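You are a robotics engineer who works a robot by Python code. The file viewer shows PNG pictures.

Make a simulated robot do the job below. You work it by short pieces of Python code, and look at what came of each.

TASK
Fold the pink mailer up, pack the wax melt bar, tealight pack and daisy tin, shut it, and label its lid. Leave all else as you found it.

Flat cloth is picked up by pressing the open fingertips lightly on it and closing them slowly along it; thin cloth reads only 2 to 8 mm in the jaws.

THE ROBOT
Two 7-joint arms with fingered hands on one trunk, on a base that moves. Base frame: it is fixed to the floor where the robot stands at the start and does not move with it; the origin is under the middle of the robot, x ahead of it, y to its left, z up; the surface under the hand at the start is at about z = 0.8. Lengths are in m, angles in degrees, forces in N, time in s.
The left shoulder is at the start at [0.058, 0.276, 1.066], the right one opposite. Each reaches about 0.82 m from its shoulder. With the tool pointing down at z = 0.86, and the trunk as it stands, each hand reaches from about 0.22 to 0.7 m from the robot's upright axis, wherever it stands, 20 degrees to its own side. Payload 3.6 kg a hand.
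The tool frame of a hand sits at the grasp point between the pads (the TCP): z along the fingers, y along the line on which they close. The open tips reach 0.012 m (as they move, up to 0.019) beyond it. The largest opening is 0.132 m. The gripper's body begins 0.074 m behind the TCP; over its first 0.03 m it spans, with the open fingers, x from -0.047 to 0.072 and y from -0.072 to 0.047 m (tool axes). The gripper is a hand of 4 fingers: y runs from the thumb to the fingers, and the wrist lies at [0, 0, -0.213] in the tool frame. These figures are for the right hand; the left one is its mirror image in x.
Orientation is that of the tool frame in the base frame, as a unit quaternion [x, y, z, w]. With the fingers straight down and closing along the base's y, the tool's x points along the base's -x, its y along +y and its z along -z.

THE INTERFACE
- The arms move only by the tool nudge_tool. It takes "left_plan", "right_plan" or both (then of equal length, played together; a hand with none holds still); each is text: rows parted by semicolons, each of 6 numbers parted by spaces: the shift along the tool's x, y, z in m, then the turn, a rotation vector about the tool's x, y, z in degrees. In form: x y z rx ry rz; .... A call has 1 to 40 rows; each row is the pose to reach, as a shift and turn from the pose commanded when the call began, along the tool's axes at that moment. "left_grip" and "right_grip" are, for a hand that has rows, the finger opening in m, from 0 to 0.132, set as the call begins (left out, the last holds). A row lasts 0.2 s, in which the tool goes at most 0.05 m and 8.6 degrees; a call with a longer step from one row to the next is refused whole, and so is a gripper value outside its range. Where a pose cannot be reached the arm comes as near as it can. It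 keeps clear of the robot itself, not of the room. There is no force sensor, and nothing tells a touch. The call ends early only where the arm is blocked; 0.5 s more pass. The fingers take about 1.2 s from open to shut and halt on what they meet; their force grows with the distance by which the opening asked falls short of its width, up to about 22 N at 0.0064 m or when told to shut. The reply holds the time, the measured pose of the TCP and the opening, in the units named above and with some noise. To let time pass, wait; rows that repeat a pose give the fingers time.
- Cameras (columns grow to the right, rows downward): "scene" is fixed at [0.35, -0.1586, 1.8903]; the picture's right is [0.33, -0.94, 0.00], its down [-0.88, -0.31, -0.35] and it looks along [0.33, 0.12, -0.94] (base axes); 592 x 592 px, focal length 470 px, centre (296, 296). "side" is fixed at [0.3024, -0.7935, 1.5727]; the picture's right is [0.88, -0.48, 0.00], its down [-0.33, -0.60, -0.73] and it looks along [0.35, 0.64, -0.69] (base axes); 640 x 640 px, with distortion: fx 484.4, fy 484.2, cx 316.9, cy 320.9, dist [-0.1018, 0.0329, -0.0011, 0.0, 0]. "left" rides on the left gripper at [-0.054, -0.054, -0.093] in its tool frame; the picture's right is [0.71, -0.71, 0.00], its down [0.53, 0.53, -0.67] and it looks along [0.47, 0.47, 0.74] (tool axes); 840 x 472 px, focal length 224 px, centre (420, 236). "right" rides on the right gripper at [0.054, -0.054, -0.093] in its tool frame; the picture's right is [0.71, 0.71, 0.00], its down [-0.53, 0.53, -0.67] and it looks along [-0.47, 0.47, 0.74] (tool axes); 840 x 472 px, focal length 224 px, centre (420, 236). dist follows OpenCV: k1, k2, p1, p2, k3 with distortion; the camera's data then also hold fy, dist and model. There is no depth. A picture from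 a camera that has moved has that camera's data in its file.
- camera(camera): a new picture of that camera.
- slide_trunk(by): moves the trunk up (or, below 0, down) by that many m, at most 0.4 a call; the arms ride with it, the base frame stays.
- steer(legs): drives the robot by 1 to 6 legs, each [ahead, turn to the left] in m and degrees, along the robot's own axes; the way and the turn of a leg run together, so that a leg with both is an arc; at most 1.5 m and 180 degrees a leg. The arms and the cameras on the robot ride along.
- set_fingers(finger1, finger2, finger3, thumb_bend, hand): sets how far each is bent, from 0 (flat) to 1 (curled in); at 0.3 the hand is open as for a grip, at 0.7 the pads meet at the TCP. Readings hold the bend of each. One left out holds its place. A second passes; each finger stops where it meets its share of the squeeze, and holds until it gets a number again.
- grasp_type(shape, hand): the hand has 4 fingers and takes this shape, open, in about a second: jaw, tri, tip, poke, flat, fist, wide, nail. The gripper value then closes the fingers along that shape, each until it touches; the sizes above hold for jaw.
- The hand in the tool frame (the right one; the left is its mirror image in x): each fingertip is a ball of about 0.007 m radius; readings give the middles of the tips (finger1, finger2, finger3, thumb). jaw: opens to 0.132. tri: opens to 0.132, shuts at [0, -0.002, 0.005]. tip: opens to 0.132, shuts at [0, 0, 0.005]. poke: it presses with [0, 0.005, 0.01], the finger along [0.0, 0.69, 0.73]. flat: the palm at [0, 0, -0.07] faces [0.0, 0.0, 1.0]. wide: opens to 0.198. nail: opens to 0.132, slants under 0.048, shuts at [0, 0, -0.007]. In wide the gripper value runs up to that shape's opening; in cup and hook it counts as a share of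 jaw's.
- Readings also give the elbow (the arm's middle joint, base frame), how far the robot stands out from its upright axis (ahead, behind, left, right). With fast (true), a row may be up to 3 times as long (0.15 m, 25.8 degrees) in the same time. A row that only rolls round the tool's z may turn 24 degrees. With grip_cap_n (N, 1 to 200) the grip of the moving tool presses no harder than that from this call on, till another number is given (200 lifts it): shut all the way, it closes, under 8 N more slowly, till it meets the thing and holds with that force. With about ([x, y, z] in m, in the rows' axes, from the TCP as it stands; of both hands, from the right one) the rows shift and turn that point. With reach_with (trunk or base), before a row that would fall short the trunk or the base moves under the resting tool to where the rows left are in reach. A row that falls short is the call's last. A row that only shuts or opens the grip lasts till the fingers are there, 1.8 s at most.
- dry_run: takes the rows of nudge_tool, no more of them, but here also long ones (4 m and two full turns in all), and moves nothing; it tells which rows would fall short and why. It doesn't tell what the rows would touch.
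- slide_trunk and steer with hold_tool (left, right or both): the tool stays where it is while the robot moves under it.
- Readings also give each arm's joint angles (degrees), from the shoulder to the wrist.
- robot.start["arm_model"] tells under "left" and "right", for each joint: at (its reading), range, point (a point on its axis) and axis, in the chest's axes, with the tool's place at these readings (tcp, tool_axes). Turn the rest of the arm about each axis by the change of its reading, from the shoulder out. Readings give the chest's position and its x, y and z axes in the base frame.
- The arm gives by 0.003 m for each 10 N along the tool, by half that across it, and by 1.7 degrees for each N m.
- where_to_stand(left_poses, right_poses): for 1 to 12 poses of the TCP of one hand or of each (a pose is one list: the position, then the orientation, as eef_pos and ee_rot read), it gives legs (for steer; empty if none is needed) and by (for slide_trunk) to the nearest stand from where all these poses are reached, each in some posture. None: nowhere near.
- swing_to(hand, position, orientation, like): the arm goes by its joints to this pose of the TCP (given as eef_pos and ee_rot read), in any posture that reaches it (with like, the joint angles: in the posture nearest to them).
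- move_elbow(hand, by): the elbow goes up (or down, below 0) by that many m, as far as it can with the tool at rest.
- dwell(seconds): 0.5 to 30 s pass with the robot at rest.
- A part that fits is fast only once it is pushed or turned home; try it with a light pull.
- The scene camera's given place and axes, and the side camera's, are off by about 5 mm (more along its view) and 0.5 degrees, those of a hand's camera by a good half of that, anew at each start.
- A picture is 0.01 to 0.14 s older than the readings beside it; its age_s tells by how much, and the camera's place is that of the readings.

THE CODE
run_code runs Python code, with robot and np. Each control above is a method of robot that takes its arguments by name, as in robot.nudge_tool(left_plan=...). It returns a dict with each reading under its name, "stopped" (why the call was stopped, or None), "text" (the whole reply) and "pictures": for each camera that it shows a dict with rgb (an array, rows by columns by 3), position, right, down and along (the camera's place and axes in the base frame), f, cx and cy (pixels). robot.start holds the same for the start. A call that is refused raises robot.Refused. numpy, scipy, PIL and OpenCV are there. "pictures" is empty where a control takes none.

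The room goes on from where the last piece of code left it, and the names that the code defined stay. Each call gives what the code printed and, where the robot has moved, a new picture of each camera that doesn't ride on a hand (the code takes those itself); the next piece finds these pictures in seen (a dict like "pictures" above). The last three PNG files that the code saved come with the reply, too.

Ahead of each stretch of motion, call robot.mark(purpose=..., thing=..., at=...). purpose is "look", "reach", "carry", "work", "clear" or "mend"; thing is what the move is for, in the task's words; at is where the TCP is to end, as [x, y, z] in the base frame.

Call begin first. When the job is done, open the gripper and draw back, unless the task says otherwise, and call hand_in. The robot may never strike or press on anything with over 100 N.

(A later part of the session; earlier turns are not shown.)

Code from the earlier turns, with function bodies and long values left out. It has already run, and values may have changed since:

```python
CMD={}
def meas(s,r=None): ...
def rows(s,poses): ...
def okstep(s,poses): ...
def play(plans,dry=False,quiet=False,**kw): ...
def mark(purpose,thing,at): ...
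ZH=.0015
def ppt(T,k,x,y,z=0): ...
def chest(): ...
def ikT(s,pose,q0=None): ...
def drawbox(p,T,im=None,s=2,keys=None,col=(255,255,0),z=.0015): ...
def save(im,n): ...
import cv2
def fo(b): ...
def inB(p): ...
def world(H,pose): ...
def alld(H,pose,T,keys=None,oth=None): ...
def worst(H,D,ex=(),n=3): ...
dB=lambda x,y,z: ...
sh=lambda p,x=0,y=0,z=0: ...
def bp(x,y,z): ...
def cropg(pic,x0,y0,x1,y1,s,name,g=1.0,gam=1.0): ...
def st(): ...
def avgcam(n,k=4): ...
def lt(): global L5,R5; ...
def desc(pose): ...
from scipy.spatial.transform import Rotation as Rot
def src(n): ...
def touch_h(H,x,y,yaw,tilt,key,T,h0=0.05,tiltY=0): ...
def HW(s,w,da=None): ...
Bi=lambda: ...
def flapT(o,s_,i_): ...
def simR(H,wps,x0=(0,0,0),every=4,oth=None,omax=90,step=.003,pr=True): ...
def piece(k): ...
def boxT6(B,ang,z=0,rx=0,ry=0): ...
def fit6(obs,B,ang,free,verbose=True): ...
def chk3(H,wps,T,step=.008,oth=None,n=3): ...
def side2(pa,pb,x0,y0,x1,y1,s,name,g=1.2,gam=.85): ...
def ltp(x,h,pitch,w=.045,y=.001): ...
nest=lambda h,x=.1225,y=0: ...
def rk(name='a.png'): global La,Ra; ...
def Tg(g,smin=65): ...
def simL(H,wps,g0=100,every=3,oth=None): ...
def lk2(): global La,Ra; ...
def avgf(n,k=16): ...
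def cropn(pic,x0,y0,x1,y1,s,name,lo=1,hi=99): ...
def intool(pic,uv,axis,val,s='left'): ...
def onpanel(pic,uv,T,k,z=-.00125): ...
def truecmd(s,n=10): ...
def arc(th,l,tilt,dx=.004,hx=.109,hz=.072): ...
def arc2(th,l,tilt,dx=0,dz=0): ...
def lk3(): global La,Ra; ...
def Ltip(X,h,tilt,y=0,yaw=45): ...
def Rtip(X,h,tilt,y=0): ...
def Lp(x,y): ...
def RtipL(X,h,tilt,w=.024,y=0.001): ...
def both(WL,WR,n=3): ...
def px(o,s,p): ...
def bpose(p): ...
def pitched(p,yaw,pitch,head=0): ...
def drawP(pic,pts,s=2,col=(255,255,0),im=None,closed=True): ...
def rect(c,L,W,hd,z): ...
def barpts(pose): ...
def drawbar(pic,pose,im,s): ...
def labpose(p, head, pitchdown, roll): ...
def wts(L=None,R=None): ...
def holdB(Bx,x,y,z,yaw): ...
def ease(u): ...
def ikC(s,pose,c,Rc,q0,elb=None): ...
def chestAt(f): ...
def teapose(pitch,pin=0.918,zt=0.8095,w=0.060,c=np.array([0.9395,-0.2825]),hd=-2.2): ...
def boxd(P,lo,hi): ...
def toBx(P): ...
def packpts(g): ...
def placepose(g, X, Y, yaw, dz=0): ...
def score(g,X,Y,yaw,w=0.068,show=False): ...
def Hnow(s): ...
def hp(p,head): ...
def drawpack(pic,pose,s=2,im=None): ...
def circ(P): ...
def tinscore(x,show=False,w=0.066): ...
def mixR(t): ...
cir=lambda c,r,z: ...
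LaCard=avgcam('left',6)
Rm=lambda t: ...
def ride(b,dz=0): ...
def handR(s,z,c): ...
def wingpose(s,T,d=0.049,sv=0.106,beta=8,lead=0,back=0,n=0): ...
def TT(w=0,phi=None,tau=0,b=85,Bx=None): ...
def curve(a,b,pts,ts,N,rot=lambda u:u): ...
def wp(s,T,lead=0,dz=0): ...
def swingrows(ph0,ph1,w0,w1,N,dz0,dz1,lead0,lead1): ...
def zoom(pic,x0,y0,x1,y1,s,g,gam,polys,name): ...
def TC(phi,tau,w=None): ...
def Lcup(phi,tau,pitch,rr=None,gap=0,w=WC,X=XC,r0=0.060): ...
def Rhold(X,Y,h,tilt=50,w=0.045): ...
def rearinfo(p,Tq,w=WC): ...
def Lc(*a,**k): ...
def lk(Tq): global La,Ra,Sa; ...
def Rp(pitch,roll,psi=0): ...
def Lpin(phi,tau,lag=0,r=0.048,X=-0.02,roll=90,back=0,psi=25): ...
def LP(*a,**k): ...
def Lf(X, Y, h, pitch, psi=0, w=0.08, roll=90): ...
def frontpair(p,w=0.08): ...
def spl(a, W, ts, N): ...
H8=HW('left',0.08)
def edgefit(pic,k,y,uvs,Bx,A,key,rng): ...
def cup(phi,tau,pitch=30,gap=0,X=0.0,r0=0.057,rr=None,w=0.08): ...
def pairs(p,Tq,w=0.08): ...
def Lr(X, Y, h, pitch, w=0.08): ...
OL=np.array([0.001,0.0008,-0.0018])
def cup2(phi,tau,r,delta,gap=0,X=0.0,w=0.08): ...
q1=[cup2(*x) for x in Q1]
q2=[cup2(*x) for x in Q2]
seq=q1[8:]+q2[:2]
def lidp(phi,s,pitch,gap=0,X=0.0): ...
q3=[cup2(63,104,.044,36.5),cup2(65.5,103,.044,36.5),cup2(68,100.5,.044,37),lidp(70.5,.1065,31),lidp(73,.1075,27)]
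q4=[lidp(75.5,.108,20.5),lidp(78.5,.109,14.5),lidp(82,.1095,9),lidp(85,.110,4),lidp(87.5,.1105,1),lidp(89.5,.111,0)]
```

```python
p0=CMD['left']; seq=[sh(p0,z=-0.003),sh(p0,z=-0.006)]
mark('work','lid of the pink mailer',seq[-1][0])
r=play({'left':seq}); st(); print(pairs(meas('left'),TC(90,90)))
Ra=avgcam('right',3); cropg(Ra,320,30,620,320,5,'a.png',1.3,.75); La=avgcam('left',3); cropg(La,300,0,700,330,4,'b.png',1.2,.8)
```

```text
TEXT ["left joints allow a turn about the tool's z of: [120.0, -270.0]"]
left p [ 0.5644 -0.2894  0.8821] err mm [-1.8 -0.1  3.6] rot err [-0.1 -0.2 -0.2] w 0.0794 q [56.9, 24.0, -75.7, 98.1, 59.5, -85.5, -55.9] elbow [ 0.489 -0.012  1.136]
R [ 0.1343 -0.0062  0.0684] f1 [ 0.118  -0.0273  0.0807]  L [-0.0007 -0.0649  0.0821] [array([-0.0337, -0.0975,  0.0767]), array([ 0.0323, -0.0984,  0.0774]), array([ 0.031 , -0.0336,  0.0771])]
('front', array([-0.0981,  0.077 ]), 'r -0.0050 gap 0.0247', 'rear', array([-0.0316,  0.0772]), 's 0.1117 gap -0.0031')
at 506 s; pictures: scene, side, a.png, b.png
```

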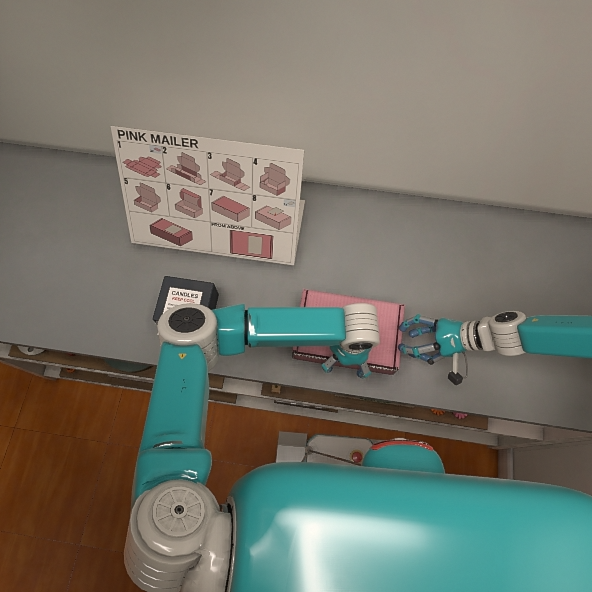

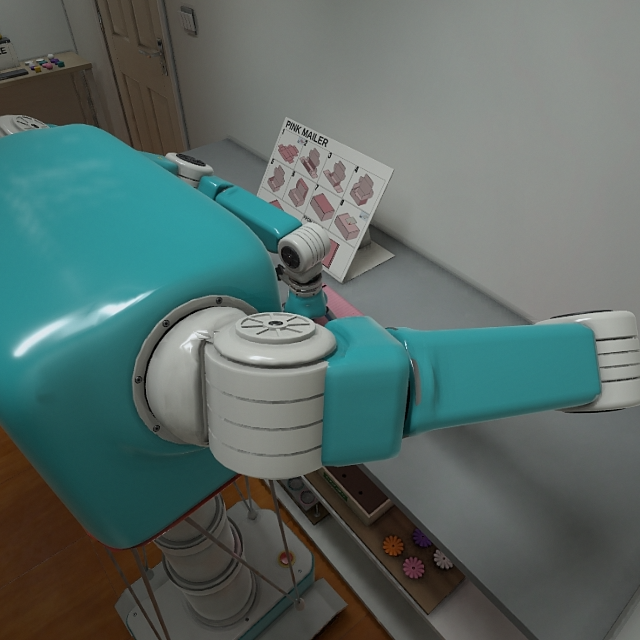

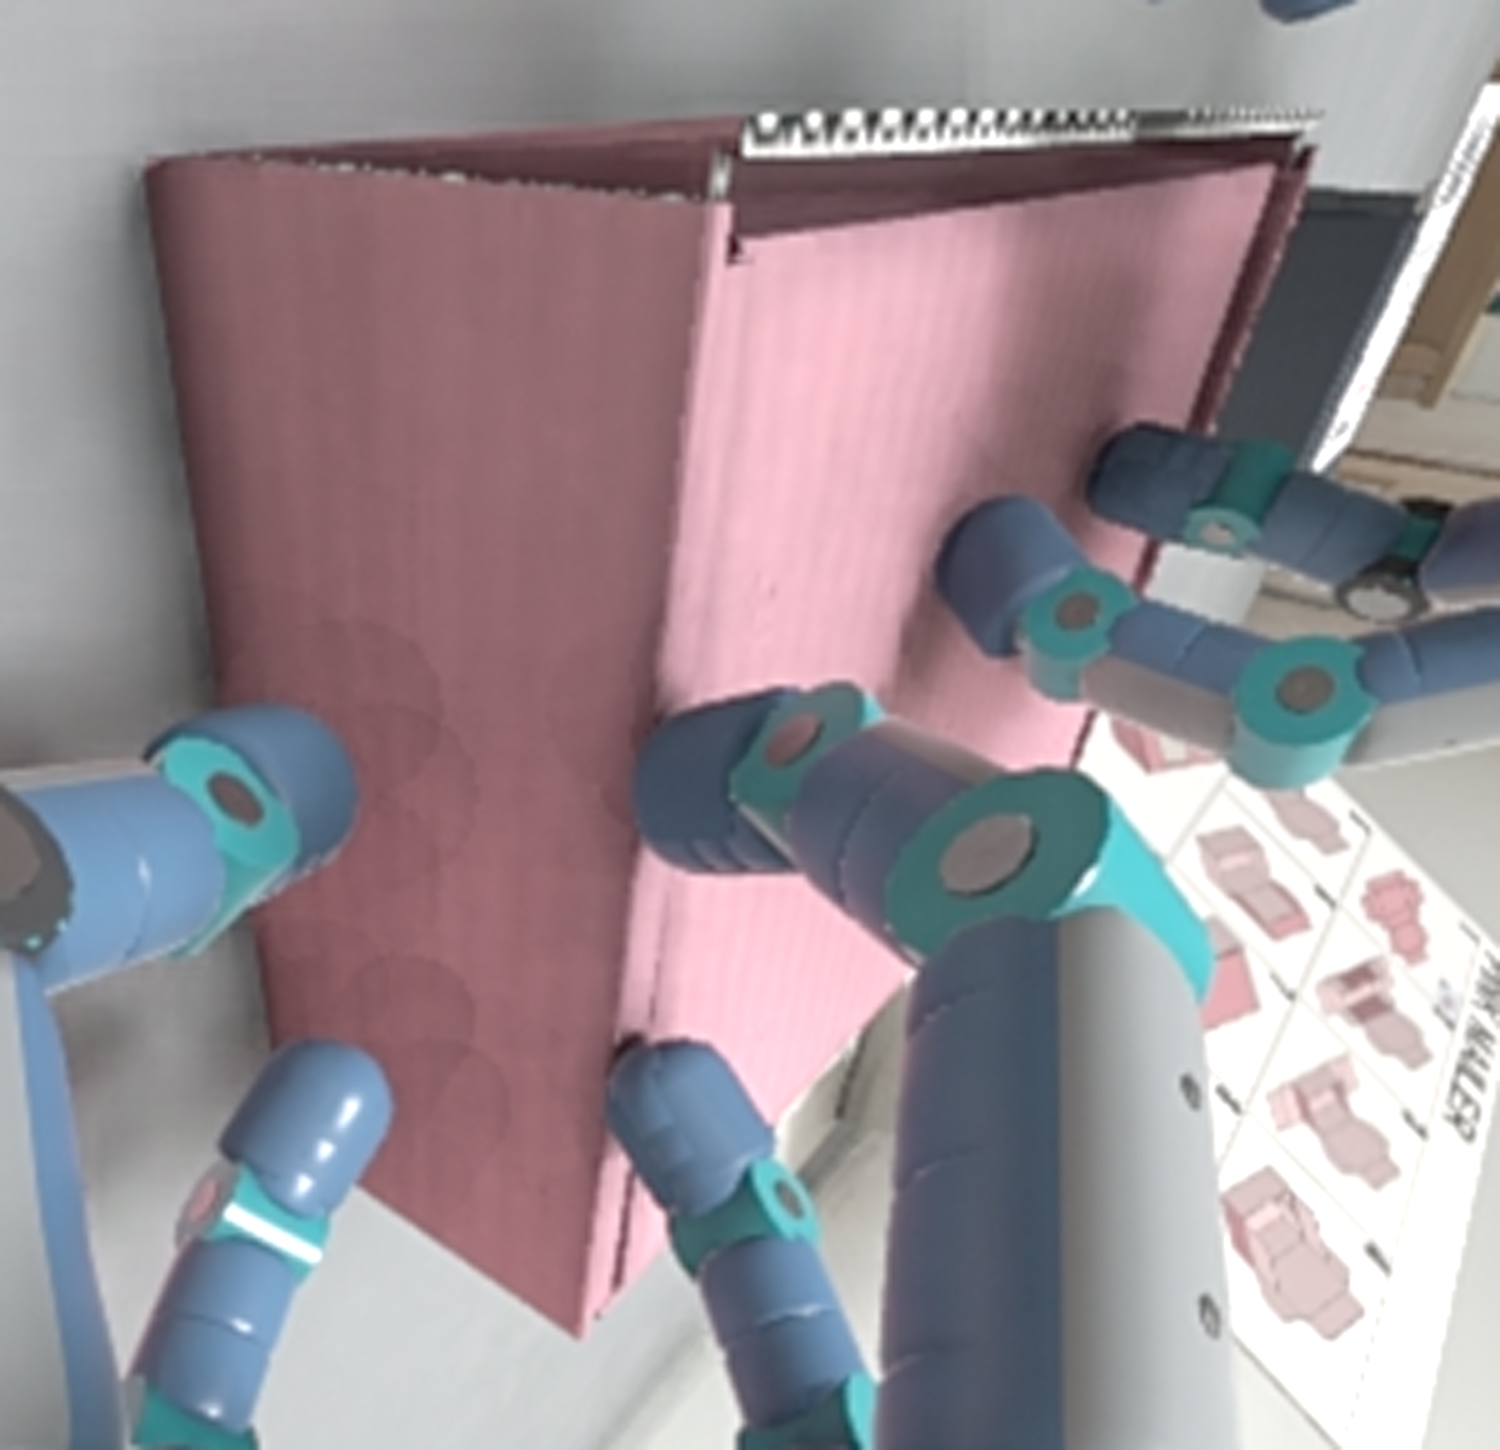

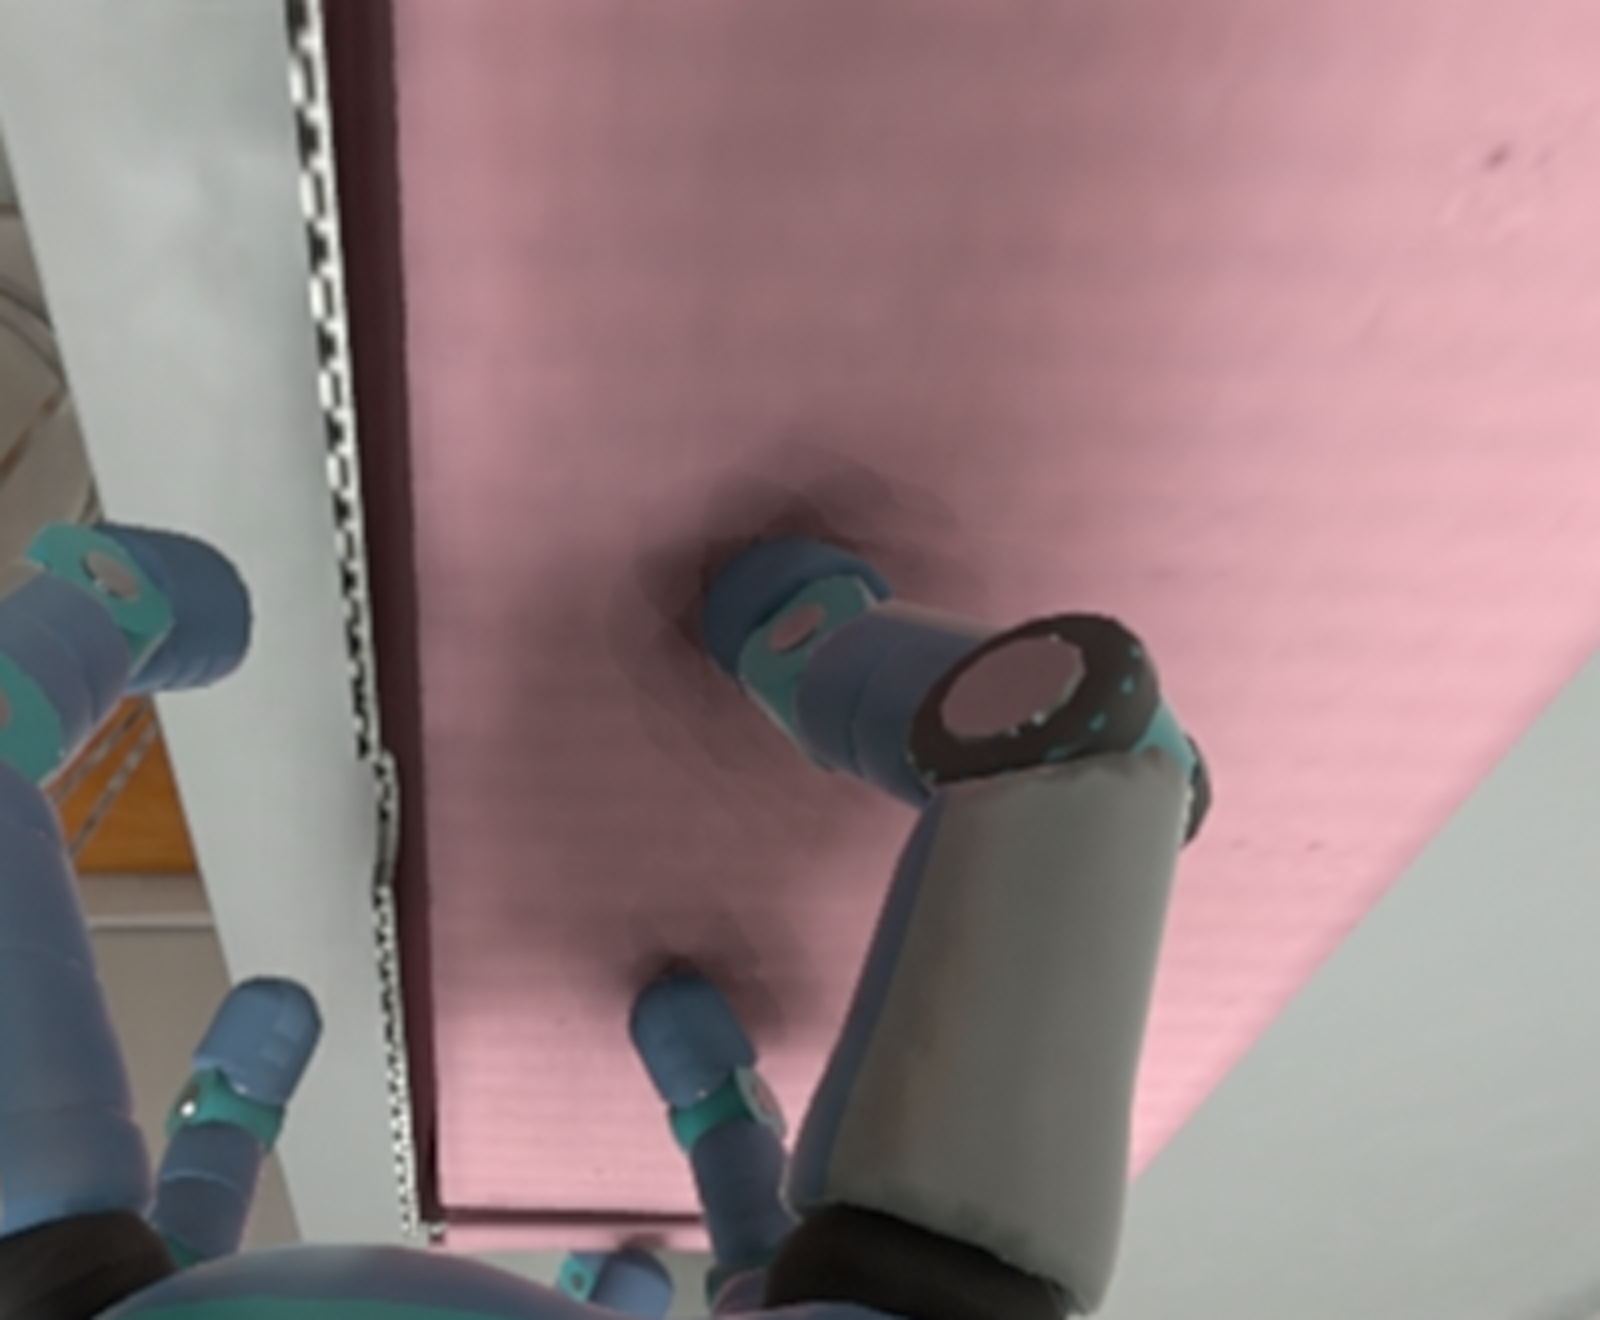

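```python
save(cv2.resize(LaCard['rgb'],None,fx=2,fy=2,interpolation=cv2.INTER_CUBIC),'a.png')
Sa=avgcam('scene',6); cropg(Sa,105,115,315,275,8,'b.png',1.1,.9)
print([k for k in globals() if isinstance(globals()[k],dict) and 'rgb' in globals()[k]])
```

```text
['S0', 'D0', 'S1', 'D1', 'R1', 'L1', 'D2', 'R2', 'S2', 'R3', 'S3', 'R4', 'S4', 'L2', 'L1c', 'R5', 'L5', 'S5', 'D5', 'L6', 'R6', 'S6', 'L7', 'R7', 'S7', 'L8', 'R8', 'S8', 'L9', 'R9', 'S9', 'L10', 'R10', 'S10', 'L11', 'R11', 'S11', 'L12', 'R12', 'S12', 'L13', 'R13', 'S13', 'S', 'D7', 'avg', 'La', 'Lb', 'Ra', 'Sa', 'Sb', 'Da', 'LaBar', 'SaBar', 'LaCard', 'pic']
at 506 s; pictures: a.png, b.png
```

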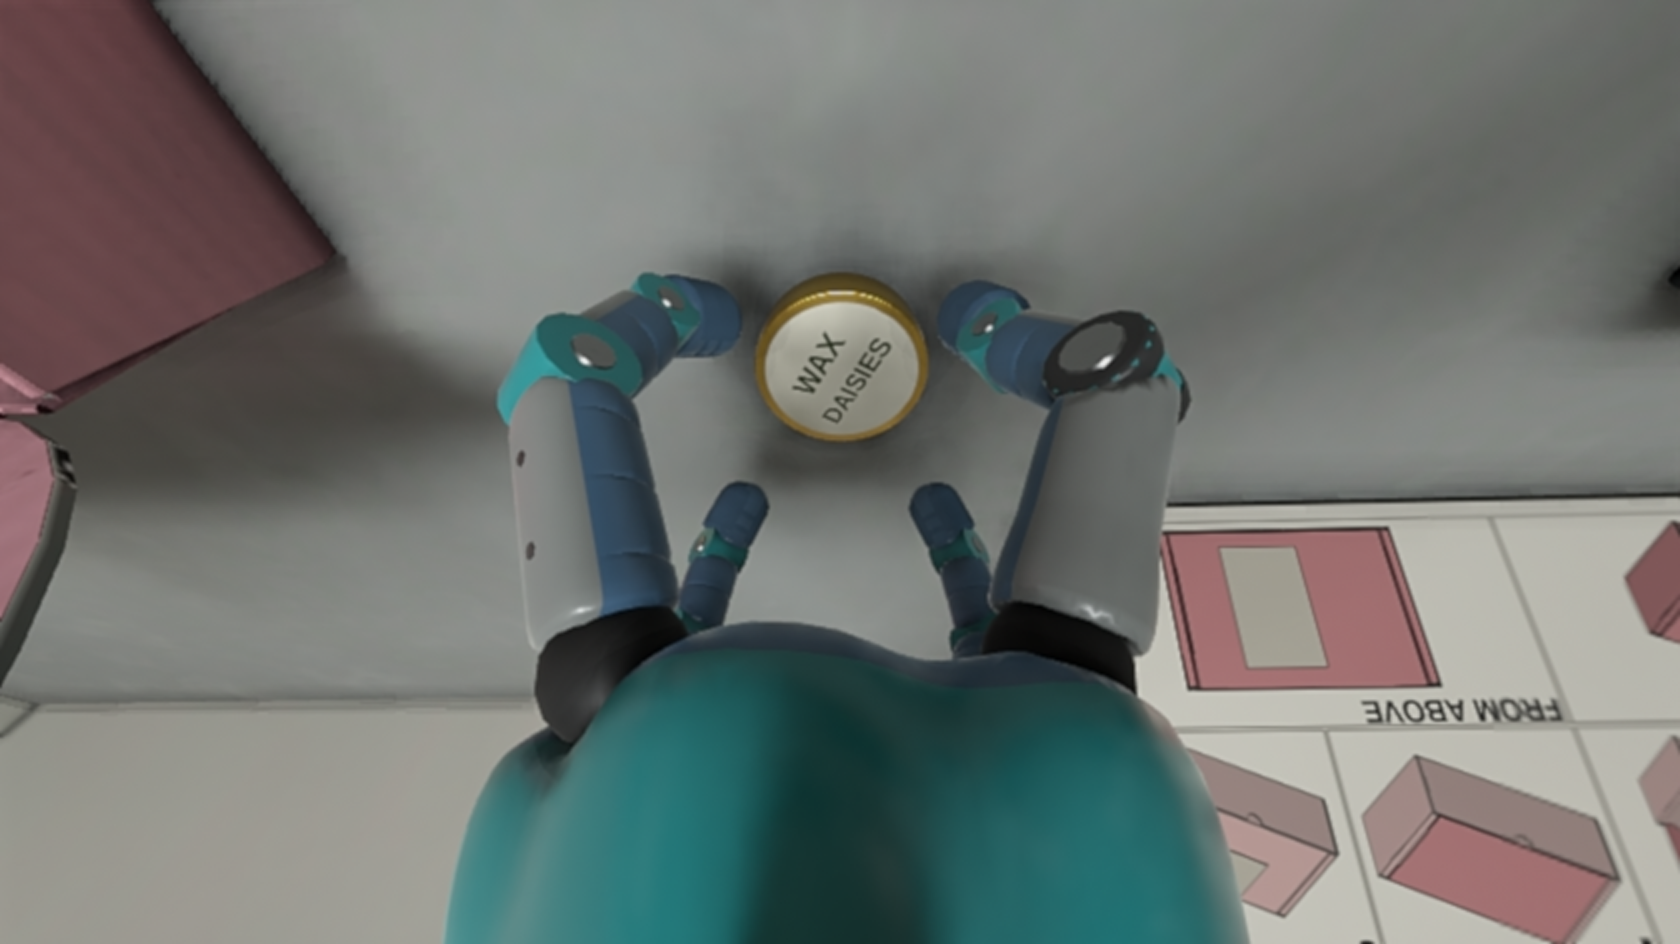

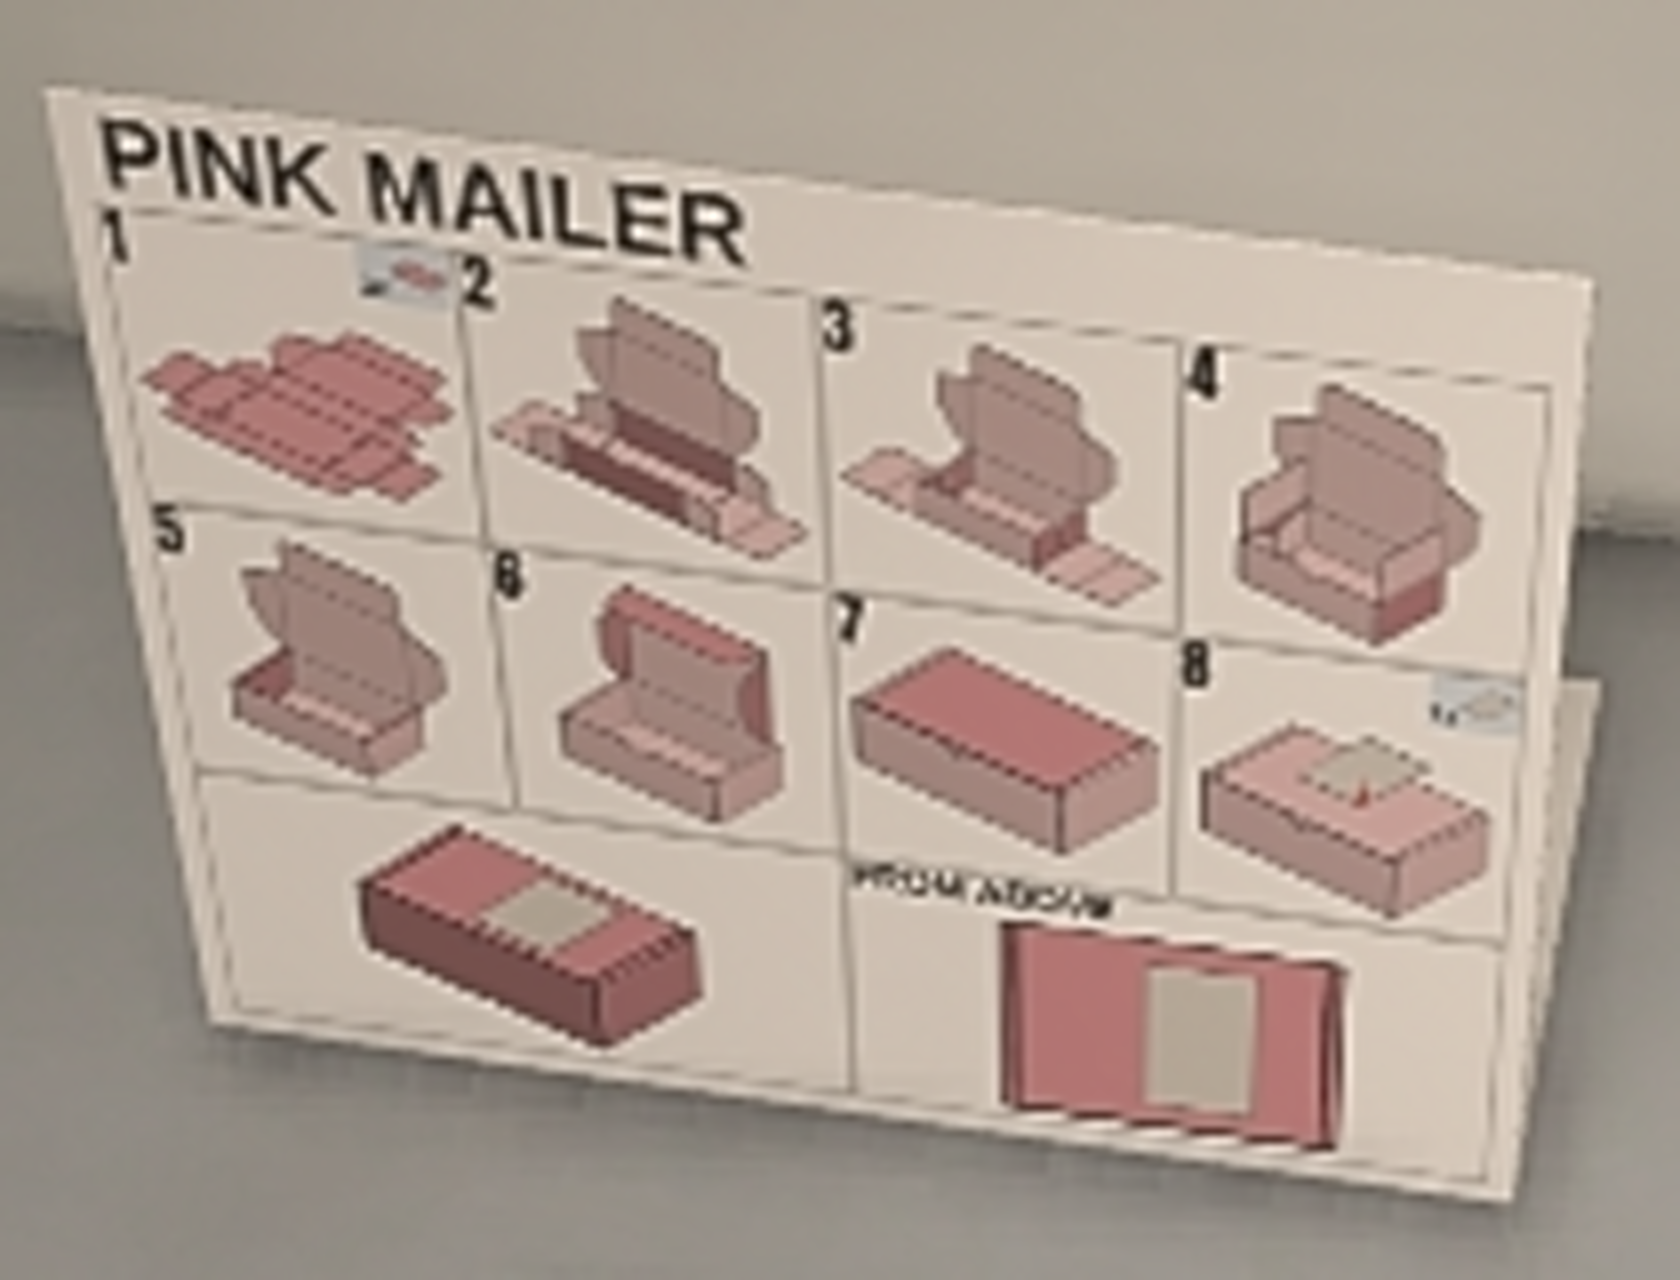

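```python
def Rl(down_,roll,psi,head=0):
    # hand behind the label's front end; label axis heading 'head' (table), pitched down by down_; psi turns the hand in the label's plane (wrist to the left)
    H=Rot.from_euler('z',head,degrees=True).as_matrix()@Rot.from_euler('y',down_,degrees=True).as_matrix()
    z=H[:,0]; l=H[:,1]; f=-H[:,2]; s,c_=np.sin(np.radians(psi)),np.cos(np.radians(psi))
    z2=z*c_-l*s; l2=l*c_+z*s
    return handR('left',z2,f*np.cos(np.radians(roll))+l2*np.sin(np.radians(roll)))
def Ll(P,down_,roll,psi,head=0):
    R=Rl(down_,roll,psi,head); return (np.array(P,float)-R[:,2]*.004,R)
for roll in (90,180):
  for psi in (0,10,20):
    print('roll',roll,'psi',psi); q=np.array([30,40,-70,120,-40,-50,-20 if roll==90 else -110.])
    for P,dn in [((0.52,0.091,0.8726),0),((0.557,0.091,0.8726),0),((0.50,0.091,0.90),5),((0.53,-0.1,0.95),12),((0.586,-0.312,0.93),18),((0.586,-0.312,0.905),18)]:
        q,e,el=ikT('left',Ll(P,dn,roll,psi),q); print('  ',P,np.round(q),np.round(e,3),'el',el.round(2))
print(chest())
```

```text
roll 90 psi 0
   (0.52, 0.091, 0.8726) [ 10.  67. -86.  93. -86. -77.  18.] 0.016 el [0.24 0.19 1.14]
   (0.557, 0.091, 0.8726) [ 14.  65. -85.  91. -84. -73.  19.] 0.001 el [0.25 0.19 1.13]
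   (0.5, 0.091, 0.9) [ 10.  75. -87. 105. -83. -74.  14.] 0.003 el [0.23 0.21 1.18]
   (0.53, -0.1, 0.95) [ 19.  58. -88. 130. -60. -81. -29.] 0.013 el [0.28 0.16 1.11]
   (0.586, -0.312, 0.93) [ 27.  17. -83. 108. -44. -89. -48.] 0.008 el [ 0.36 -0.02  1.01]
   (0.586, -0.312, 0.905) [ 26.  16. -84. 104. -46. -87. -44.] 0.001 el [ 0.35 -0.03  1.01]
roll 90 psi 10
   (0.52, 0.091, 0.8726) [ 15.  69. -93.  88. -94. -76.  28.] 0.019 el [0.25 0.2  1.15]
   (0.557, 0.091, 0.8726) [ 19.  67. -92.  86. -93. -72.  29.] 0.001 el [0.27 0.19 1.14]
   (0.5, 0.091, 0.9) [ 15.  77. -94. 101. -92. -73.  24.] 0.004 el [0.24 0.21 1.19]
   (0.53, -0.1, 0.95) [ 25.  65. -95. 130. -64. -73. -19.] 0.015 el [0.3  0.18 1.14]
   (0.586, -0.312, 0.93) [ 33.  24. -89. 113. -41. -82. -41.] 0.009 el [0.38 0.01 1.04]
   (0.586, -0.312, 0.905) [ 32.  23. -90. 108. -43. -80. -37.] 0.001 el [0.38 0.01 1.03]
roll 90 psi 20
   (0.52, 0.091, 0.8726) [  21.   69. -100.   82. -102.  -78.   37.] 0.022 el [0.27 0.2  1.16]
   (0.557, 0.091, 0.8726) [  24.   67.  -99.   79. -101.  -74.   39.] 0.001 el [0.29 0.19 1.15]
   (0.5, 0.091, 0.9) [  22.   78. -102.   94. -101.  -73.   34.] 0.004 el [0.26 0.21 1.2 ]
   (0.53, -0.1, 0.95) [  33.   70. -103.  127.  -71.  -65.   -8.] 0.017 el [0.31 0.19 1.18]
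   (0.586, -0.312, 0.93) [ 41.  31. -96. 115. -40. -74. -31.] 0.011 el [0.41 0.04 1.07]
   (0.586, -0.312, 0.905) [ 39.  29. -97. 110. -43. -72. -28.] 0.002 el [0.41 0.03 1.06]
roll 180 psi 0
   (0.52, 0.091, 0.8726) [ 10.  67. -86.  93. -86. -77. -72.] 0.016 el [0.24 0.19 1.14]
   (0.557, 0.091, 0.8726) [ 14.  65. -85.  91. -84. -73. -71.] 0.001 el [0.25 0.19 1.13]
   (0.5, 0.091, 0.9) [ 10.  75. -87. 105. -83. -74. -76.] 0.003 el [0.23 0.21 1.18]
   (0.53, -0.1, 0.95) [  19.   58.  -88.  130.  -60.  -81. -119.] 0.013 el [0.28 0.16 1.11]
   (0.586, -0.312, 0.93) [  27.   17.  -83.  108.  -44.  -89. -138.] 0.008 el [ 0.36 -0.02  1.01]
   (0.586, -0.312, 0.905) [  26.   16.  -84.  104.  -46.  -87. -134.] 0.001 el [ 0.35 -0.03  1.01]
roll 180 psi 10
   (0.52, 0.091, 0.8726) [ 15.  69. -93.  88. -94. -76. -62.] 0.019 el [0.25 0.2  1.15]
   (0.557, 0.091, 0.8726) [ 19.  67. -92.  86. -93. -72. -61.] 0.001 el [0.27 0.19 1.14]
   (0.5, 0.091, 0.9) [ 15.  77. -94. 101. -92. -73. -66.] 0.004 el [0.24 0.21 1.19]
   (0.53, -0.1, 0.95) [  25.   65.  -95.  130.  -64.  -73. -109.] 0.015 el [0.3  0.18 1.14]
   (0.586, -0.312, 0.93) [  33.   24.  -89.  113.  -41.  -82. -131.] 0.009 el [0.38 0.01 1.04]
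   (0.586, -0.312, 0.905) [  32.   23.  -90.  108.  -43.  -80. -127.] 0.001 el [0.38 0.01 1.03]
roll 180 psi 20
   (0.52, 0.091, 0.8726) [  21.   69. -100.   82. -102.  -78.  -53.] 0.022 el [0.27 0.2  1.16]
   (0.557, 0.091, 0.8726) [  24.   67.  -99.   79. -101.  -74.  -51.] 0.001 el [0.29 0.19 1.15]
   (0.5, 0.091, 0.9) [  22.   78. -102.   94. -101.  -73.  -56.] 0.004 el [0.26 0.21 1.2 ]
   (0.53, -0.1, 0.95) [  33.   70. -103.  127.  -71.  -65.  -98.] 0.017 el [0.31 0.19 1.18]
   (0.586, -0.312, 0.93) [  41.   31.  -96.  115.  -40.  -74. -121.] 0.011 el [0.41 0.04 1.07]
   (0.586, -0.312, 0.905) [  39.   29.  -97.  110.  -43.  -72. -118.] 0.002 el [0.41 0.03 1.06]
(array([ 0.2103, -0.3693,  1.2805]), array([[ 0.9977, -0.0689,  0.0038],
       [ 0.0688,  0.9977,  0.0001],
       [-0.0038,  0.0002,  1.    ]]))
at 506 s; pictures: none, as the robot has not moved
```

```python
p0=CMD['left']
R1_=Rp(8,98,1); seq=[sh(p0,z=0.004),sh(p0,z=0.011),(sh(p0,z=0.024,x=-0.002)[0],Rp(2,92,0)),(sh(p0,z=0.042,x=-0.010,y=-0.003)[0],Rp(6,96,1))]
assert okstep('left',seq)
mark('clear','lid of the pink mailer',seq[-1][0])
r=play({'left':seq}); 
Ra=avgcam('right',3); cropg(Ra,320,30,620,320,5,'a.png',1.3,.75); La=avgcam('left',3); save(cv2.resize(La['rgb'],None,fx=2,fy=2,interpolation=cv2.INTER_CUBIC),'b.png')
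```

```text
TEXT ["left joints allow a turn about the tool's z of: [130.0, -260.0]"]
left p [ 0.563  -0.278   0.9218] err mm [-0.4  1.3  1.3] rot err [ 0.1 -0.   0.2] w 0.0807 q [59.4, 28.8, -75.2, 109.1, 57.2, -87.6, -55.5] elbow [0.494 0.01  1.153]
at 507 s; pictures: scene, side, a.png, b.png
```

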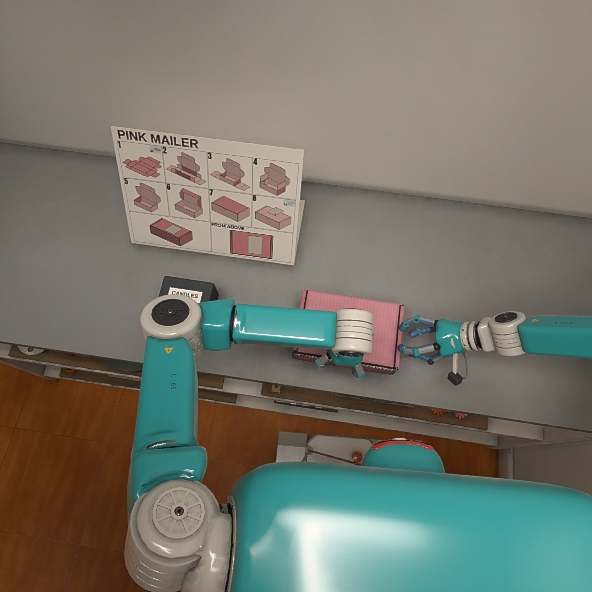

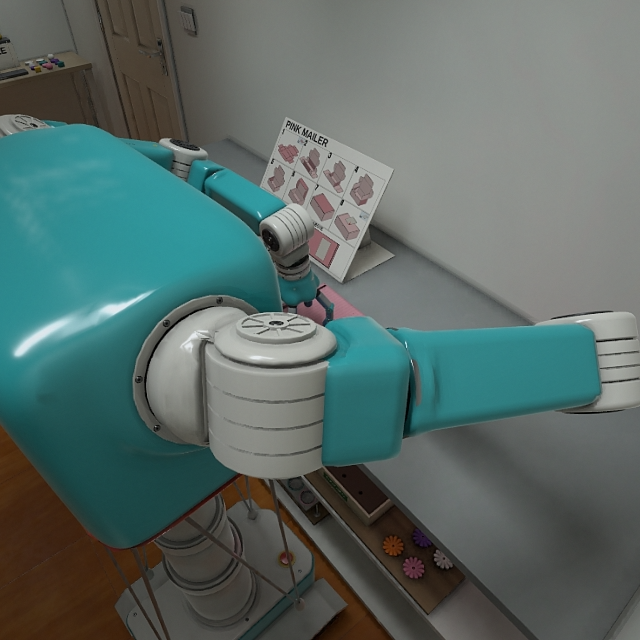

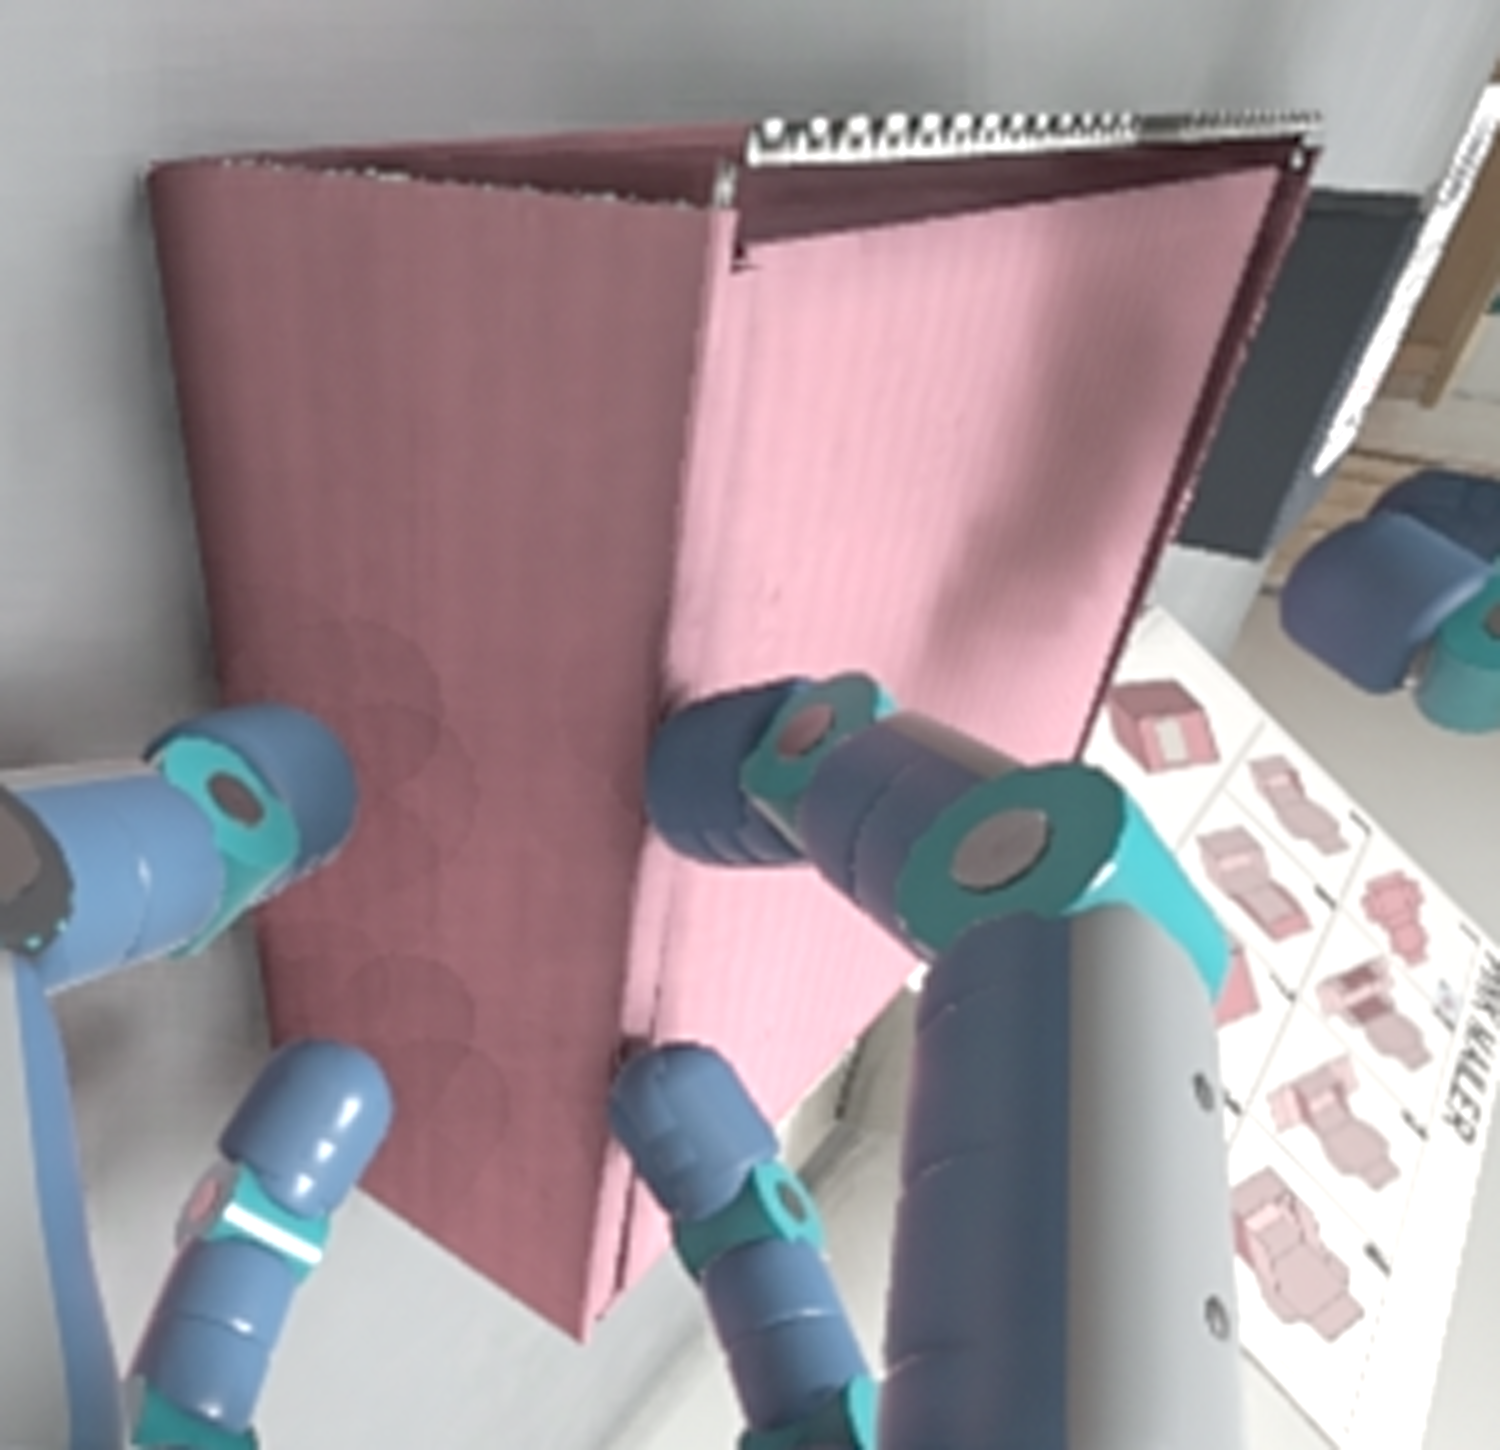

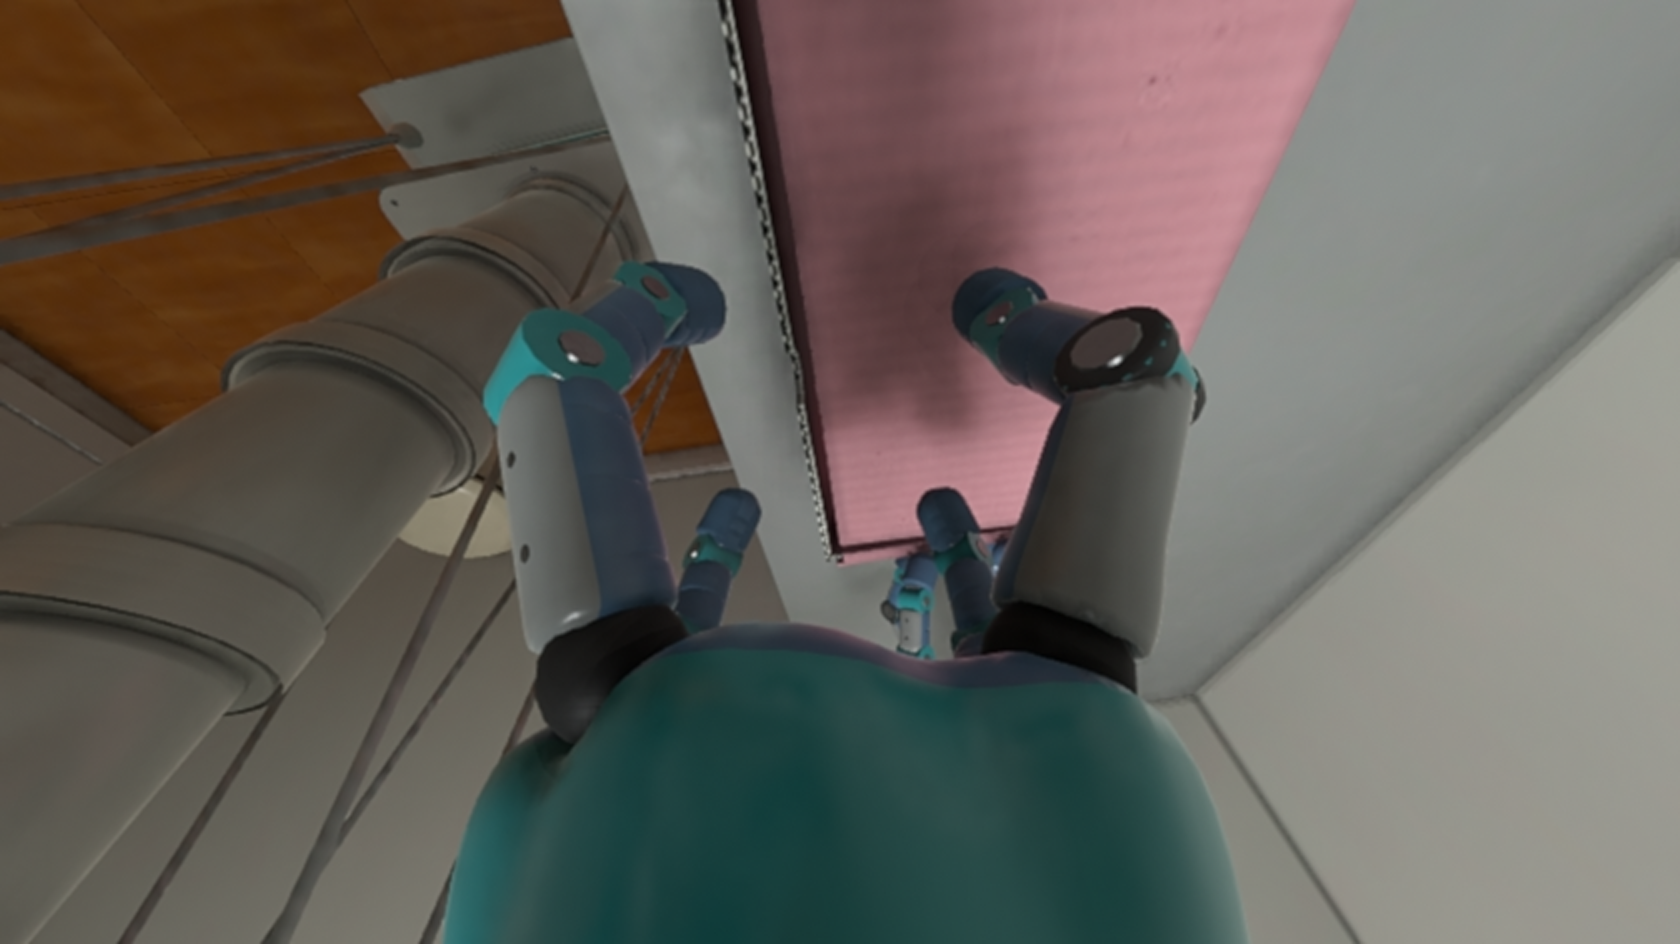

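```python
def Rq(X,Y,h,pitch=8,w=0.045,pair=1,tilt=0):
    # right hand, camera on the right; middle of front pair (pair=1) or of all four tips (pair=0) at box (X,Y,h)
    z=dB(0,np.sin(np.radians(pitch)),-np.cos(np.radians(pitch))); f=dB(0,-np.cos(np.radians(pitch)),-np.sin(np.radians(pitch)))
    z=z*np.cos(np.radians(tilt))+dB(-1,0,0)*np.sin(np.radians(tilt)); R=handR('right',z,dB(1,0,0))
    return (bp(X,Y,h)-pair*f*(w/2+.007)/np.sqrt(2)-R[:,2]*.005,R)
rhov=Rq(0.135,0.035,0.125,8,tilt=12); rprs=Rq(0.021,0.045,0.083,8)
q=None
for p in (rhov,rprs,Rq(0.021,0.02,0.08,0,pair=0),Rq(0.021,-0.028,0.08,0,pair=0)):
    q,e,el=ikT('right',p,q); print(np.round(q),round(e,3),el.round(3))
PSI=12
lpre=Ll((0.512,0.091,0.8726),0,180,PSI); lpre=(lpre[0]+OL,lpre[1])
print(np.degrees(Rot.from_matrix(lpre[1]@CMD['left'][1].T).magnitude()),np.degrees(Rot.from_matrix(rhov[1]@CMD['right'][1].T).magnitude()))
N=24
lp=curve(CMD['left'],lpre,[np.array([0.545,-0.17,0.965]),np.array([0.512,-0.01,0.945]),np.array([0.500,0.075,0.895])],[0,.3,.62,.85,1],N,rot=lambda u:u/0.9)
rp=curve(CMD['right'],rhov,[sh(CMD['right'],x=0.004,z=0.016)[0],sh(CMD['right'],x=0.01,y=0.02,z=0.045)[0]],[0,.15,.5,1],N,rot=lambda u:(u-.1)/.9)
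print(okstep('left',lp),okstep('right',rp))
TS=TT(88,91.5,88,b=88.5)
H4=HW('left',0.04); HR=HW('right',0.045)
def dispd(H,p):
    W_=world(H,p); lo=np.array([0.546,0.028,0.8]); hi=np.array([0.695,0.15,0.874]); d=np.linalg.norm(np.maximum(np.maximum(lo-W_,W_-hi),0),axis=1)-H[2]; return round(d.min()*1e3)
for a,b in list(zip(lp,rp))[::2]: print(a[0].round(3),worst(H4,alld(H4,a,TS,keys=['lid','f','oL']),n=1),dispd(H4,a),'|',inB(b[0]).round(3),worst(HR,alld(HR,b,TS,keys=['lid','oR','sR']),n=1))
print(robot.dry_run(left_plan=rows('left',lp),right_plan=rows('right',rp))['text'])
```

```text
[ 113.   16. -146.   93.  -33.    9.   93.] 0.056 [ 0.559 -0.569  1.395]
[ 105.   -9. -146.   57.  -29.   35.  104.] 0.017 [ 0.525 -0.462  1.306]
[ 105.   -8. -142.   62.  -27.   38.  102.] 0.001 [ 0.529 -0.468  1.31 ]
[ 112.  -10. -142.   74.  -26.   29.  108.] 0.006 [ 0.514 -0.45   1.337]
119.84064391587543 99.15199694196806
True True
[ 0.562 -0.272  0.926] [(38, 'f2tip', 'f')] 249 | [ 0.136 -0.006  0.069] [(1, 'f2tip', 'oR')]
[ 0.559 -0.253  0.94 ] [(50, 'f2tip', 'f')] 250 | [ 0.138 -0.006  0.076] [(8, 'f2tip', 'oR')]
[ 0.555 -0.225  0.954] [(61, 'f2tip', 'f')] 228 | [ 0.139 -0.006  0.084] [(14, 'f1tip', 'oR')]
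[ 0.549 -0.191  0.963] [(68, 'f2tip', 'f')] 200 | [ 0.141 -0.004  0.092] [(21, 'f1tip', 'oR')]
[ 0.541 -0.149  0.964] [(72, 'f2tip', 'f')] 166 | [0.144 0.002 0.101] [(25, 'f3tip', 'oR')]
[ 0.53  -0.097  0.96 ] [(89, 'f3d', 'oL')] 125 | [0.145 0.01  0.108] [(30, 'f3tip', 'oR')]
[ 0.518 -0.042  0.952] [(116, 'f2m', 'table')] 83 | [0.145 0.017 0.115] [(35, 'f3tip', 'oR')]
[0.51  0.005 0.94 ] [(103, 'f2m', 'table')] 52 | [0.144 0.025 0.12 ] [(40, 'f3tip', 'oR')]
[0.503 0.046 0.918] [(80, 'f2m', 'table')] 40 | [0.143 0.033 0.125] [(44, 'f3tip', 'oR')]
[0.5   0.073 0.897] [(58, 'f2m', 'table')] 33 | [0.141 0.04  0.128] [(48, 'f3tip', 'oR')]
[0.502 0.086 0.884] [(43, 'f2p', 'table')] 28 | [0.139 0.047 0.131] [(49, 'f2tip', 'oR')]
[0.507 0.092 0.874] [(32, 'f2p', 'table')] 23 | [0.137 0.053 0.132] [(48, 'f2tip', 'oR')]
every row is in reach
left fingertips at the last pose, as now bent (base frame): [[0.489, 0.216, 0.906], [0.489, 0.216, 0.839], [0.488, 0.15, 0.839], [0.487, 0.15, 0.906]]
right fingertips at the last pose, as now bent (base frame): [[0.734, -0.318, 0.919], [0.725, -0.277, 0.928], [0.766, -0.271, 0.934], [0.775, -0.311, 0.925]]
at 507 s; pictures: scene, side
```

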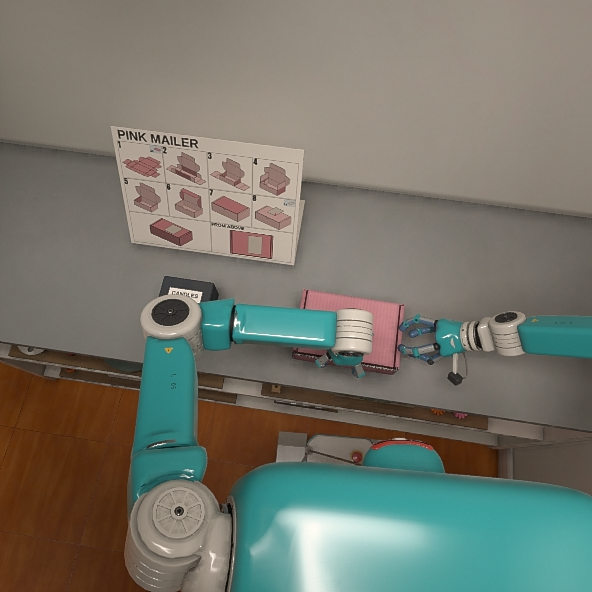

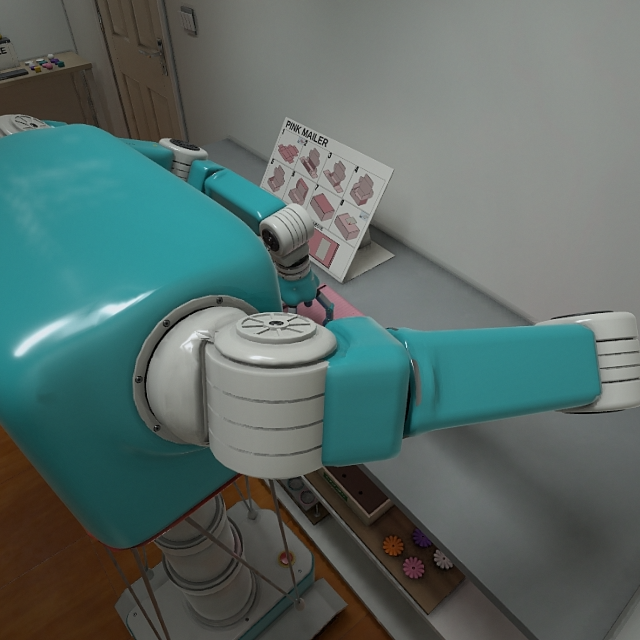

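```python
mark('reach','label',lp[-1][0])
r=play({'left':lp,'right':rp},left_grip=0.04)
La=avgcam('left',3); Ra=avgcam('right',3); Sa=avgcam('scene',4)
LAB=[(0.5469,0.0521,0.8724),(0.5479,0.1294,0.8729),(0.6636,0.1288,0.8737),(0.6626,0.0515,0.8737)]
save(drawP(La,LAB),'a.png'); save(drawbox(Ra,TS,keys=['lid','f','oR','oL']),'b.png'); cropg(Sa,140,260,440,400,5,'c.png',1.1,.9)
```

```text
TEXT ["left joints allow a turn about the tool's z of: [110.0, -230.0]", "right joints allow a turn about the tool's z of: [80.0, -300.0]"]
left p [0.5078 0.0913 0.8725] err mm [-1.2 -1.3  1.7] rot err [-0.   0.1 -0.1] w 0.0405 q [33.3, 66.1, -122.4, 88.6, -84.0, -90.8, -61.2] elbow [0.311 0.188 1.159]
right p [ 0.6837 -0.4266  0.932 ] err mm [ 0.6  0.6 -0.7] rot err [0.  0.1 0.2] w 0.0461 q [113.7, 15.4, -146.6, 93.3, -27.2, 8.8, 88.2] elbow [ 0.555 -0.565  1.393]
at 512 s; pictures: scene, side, a.png, b.png, c.png
```

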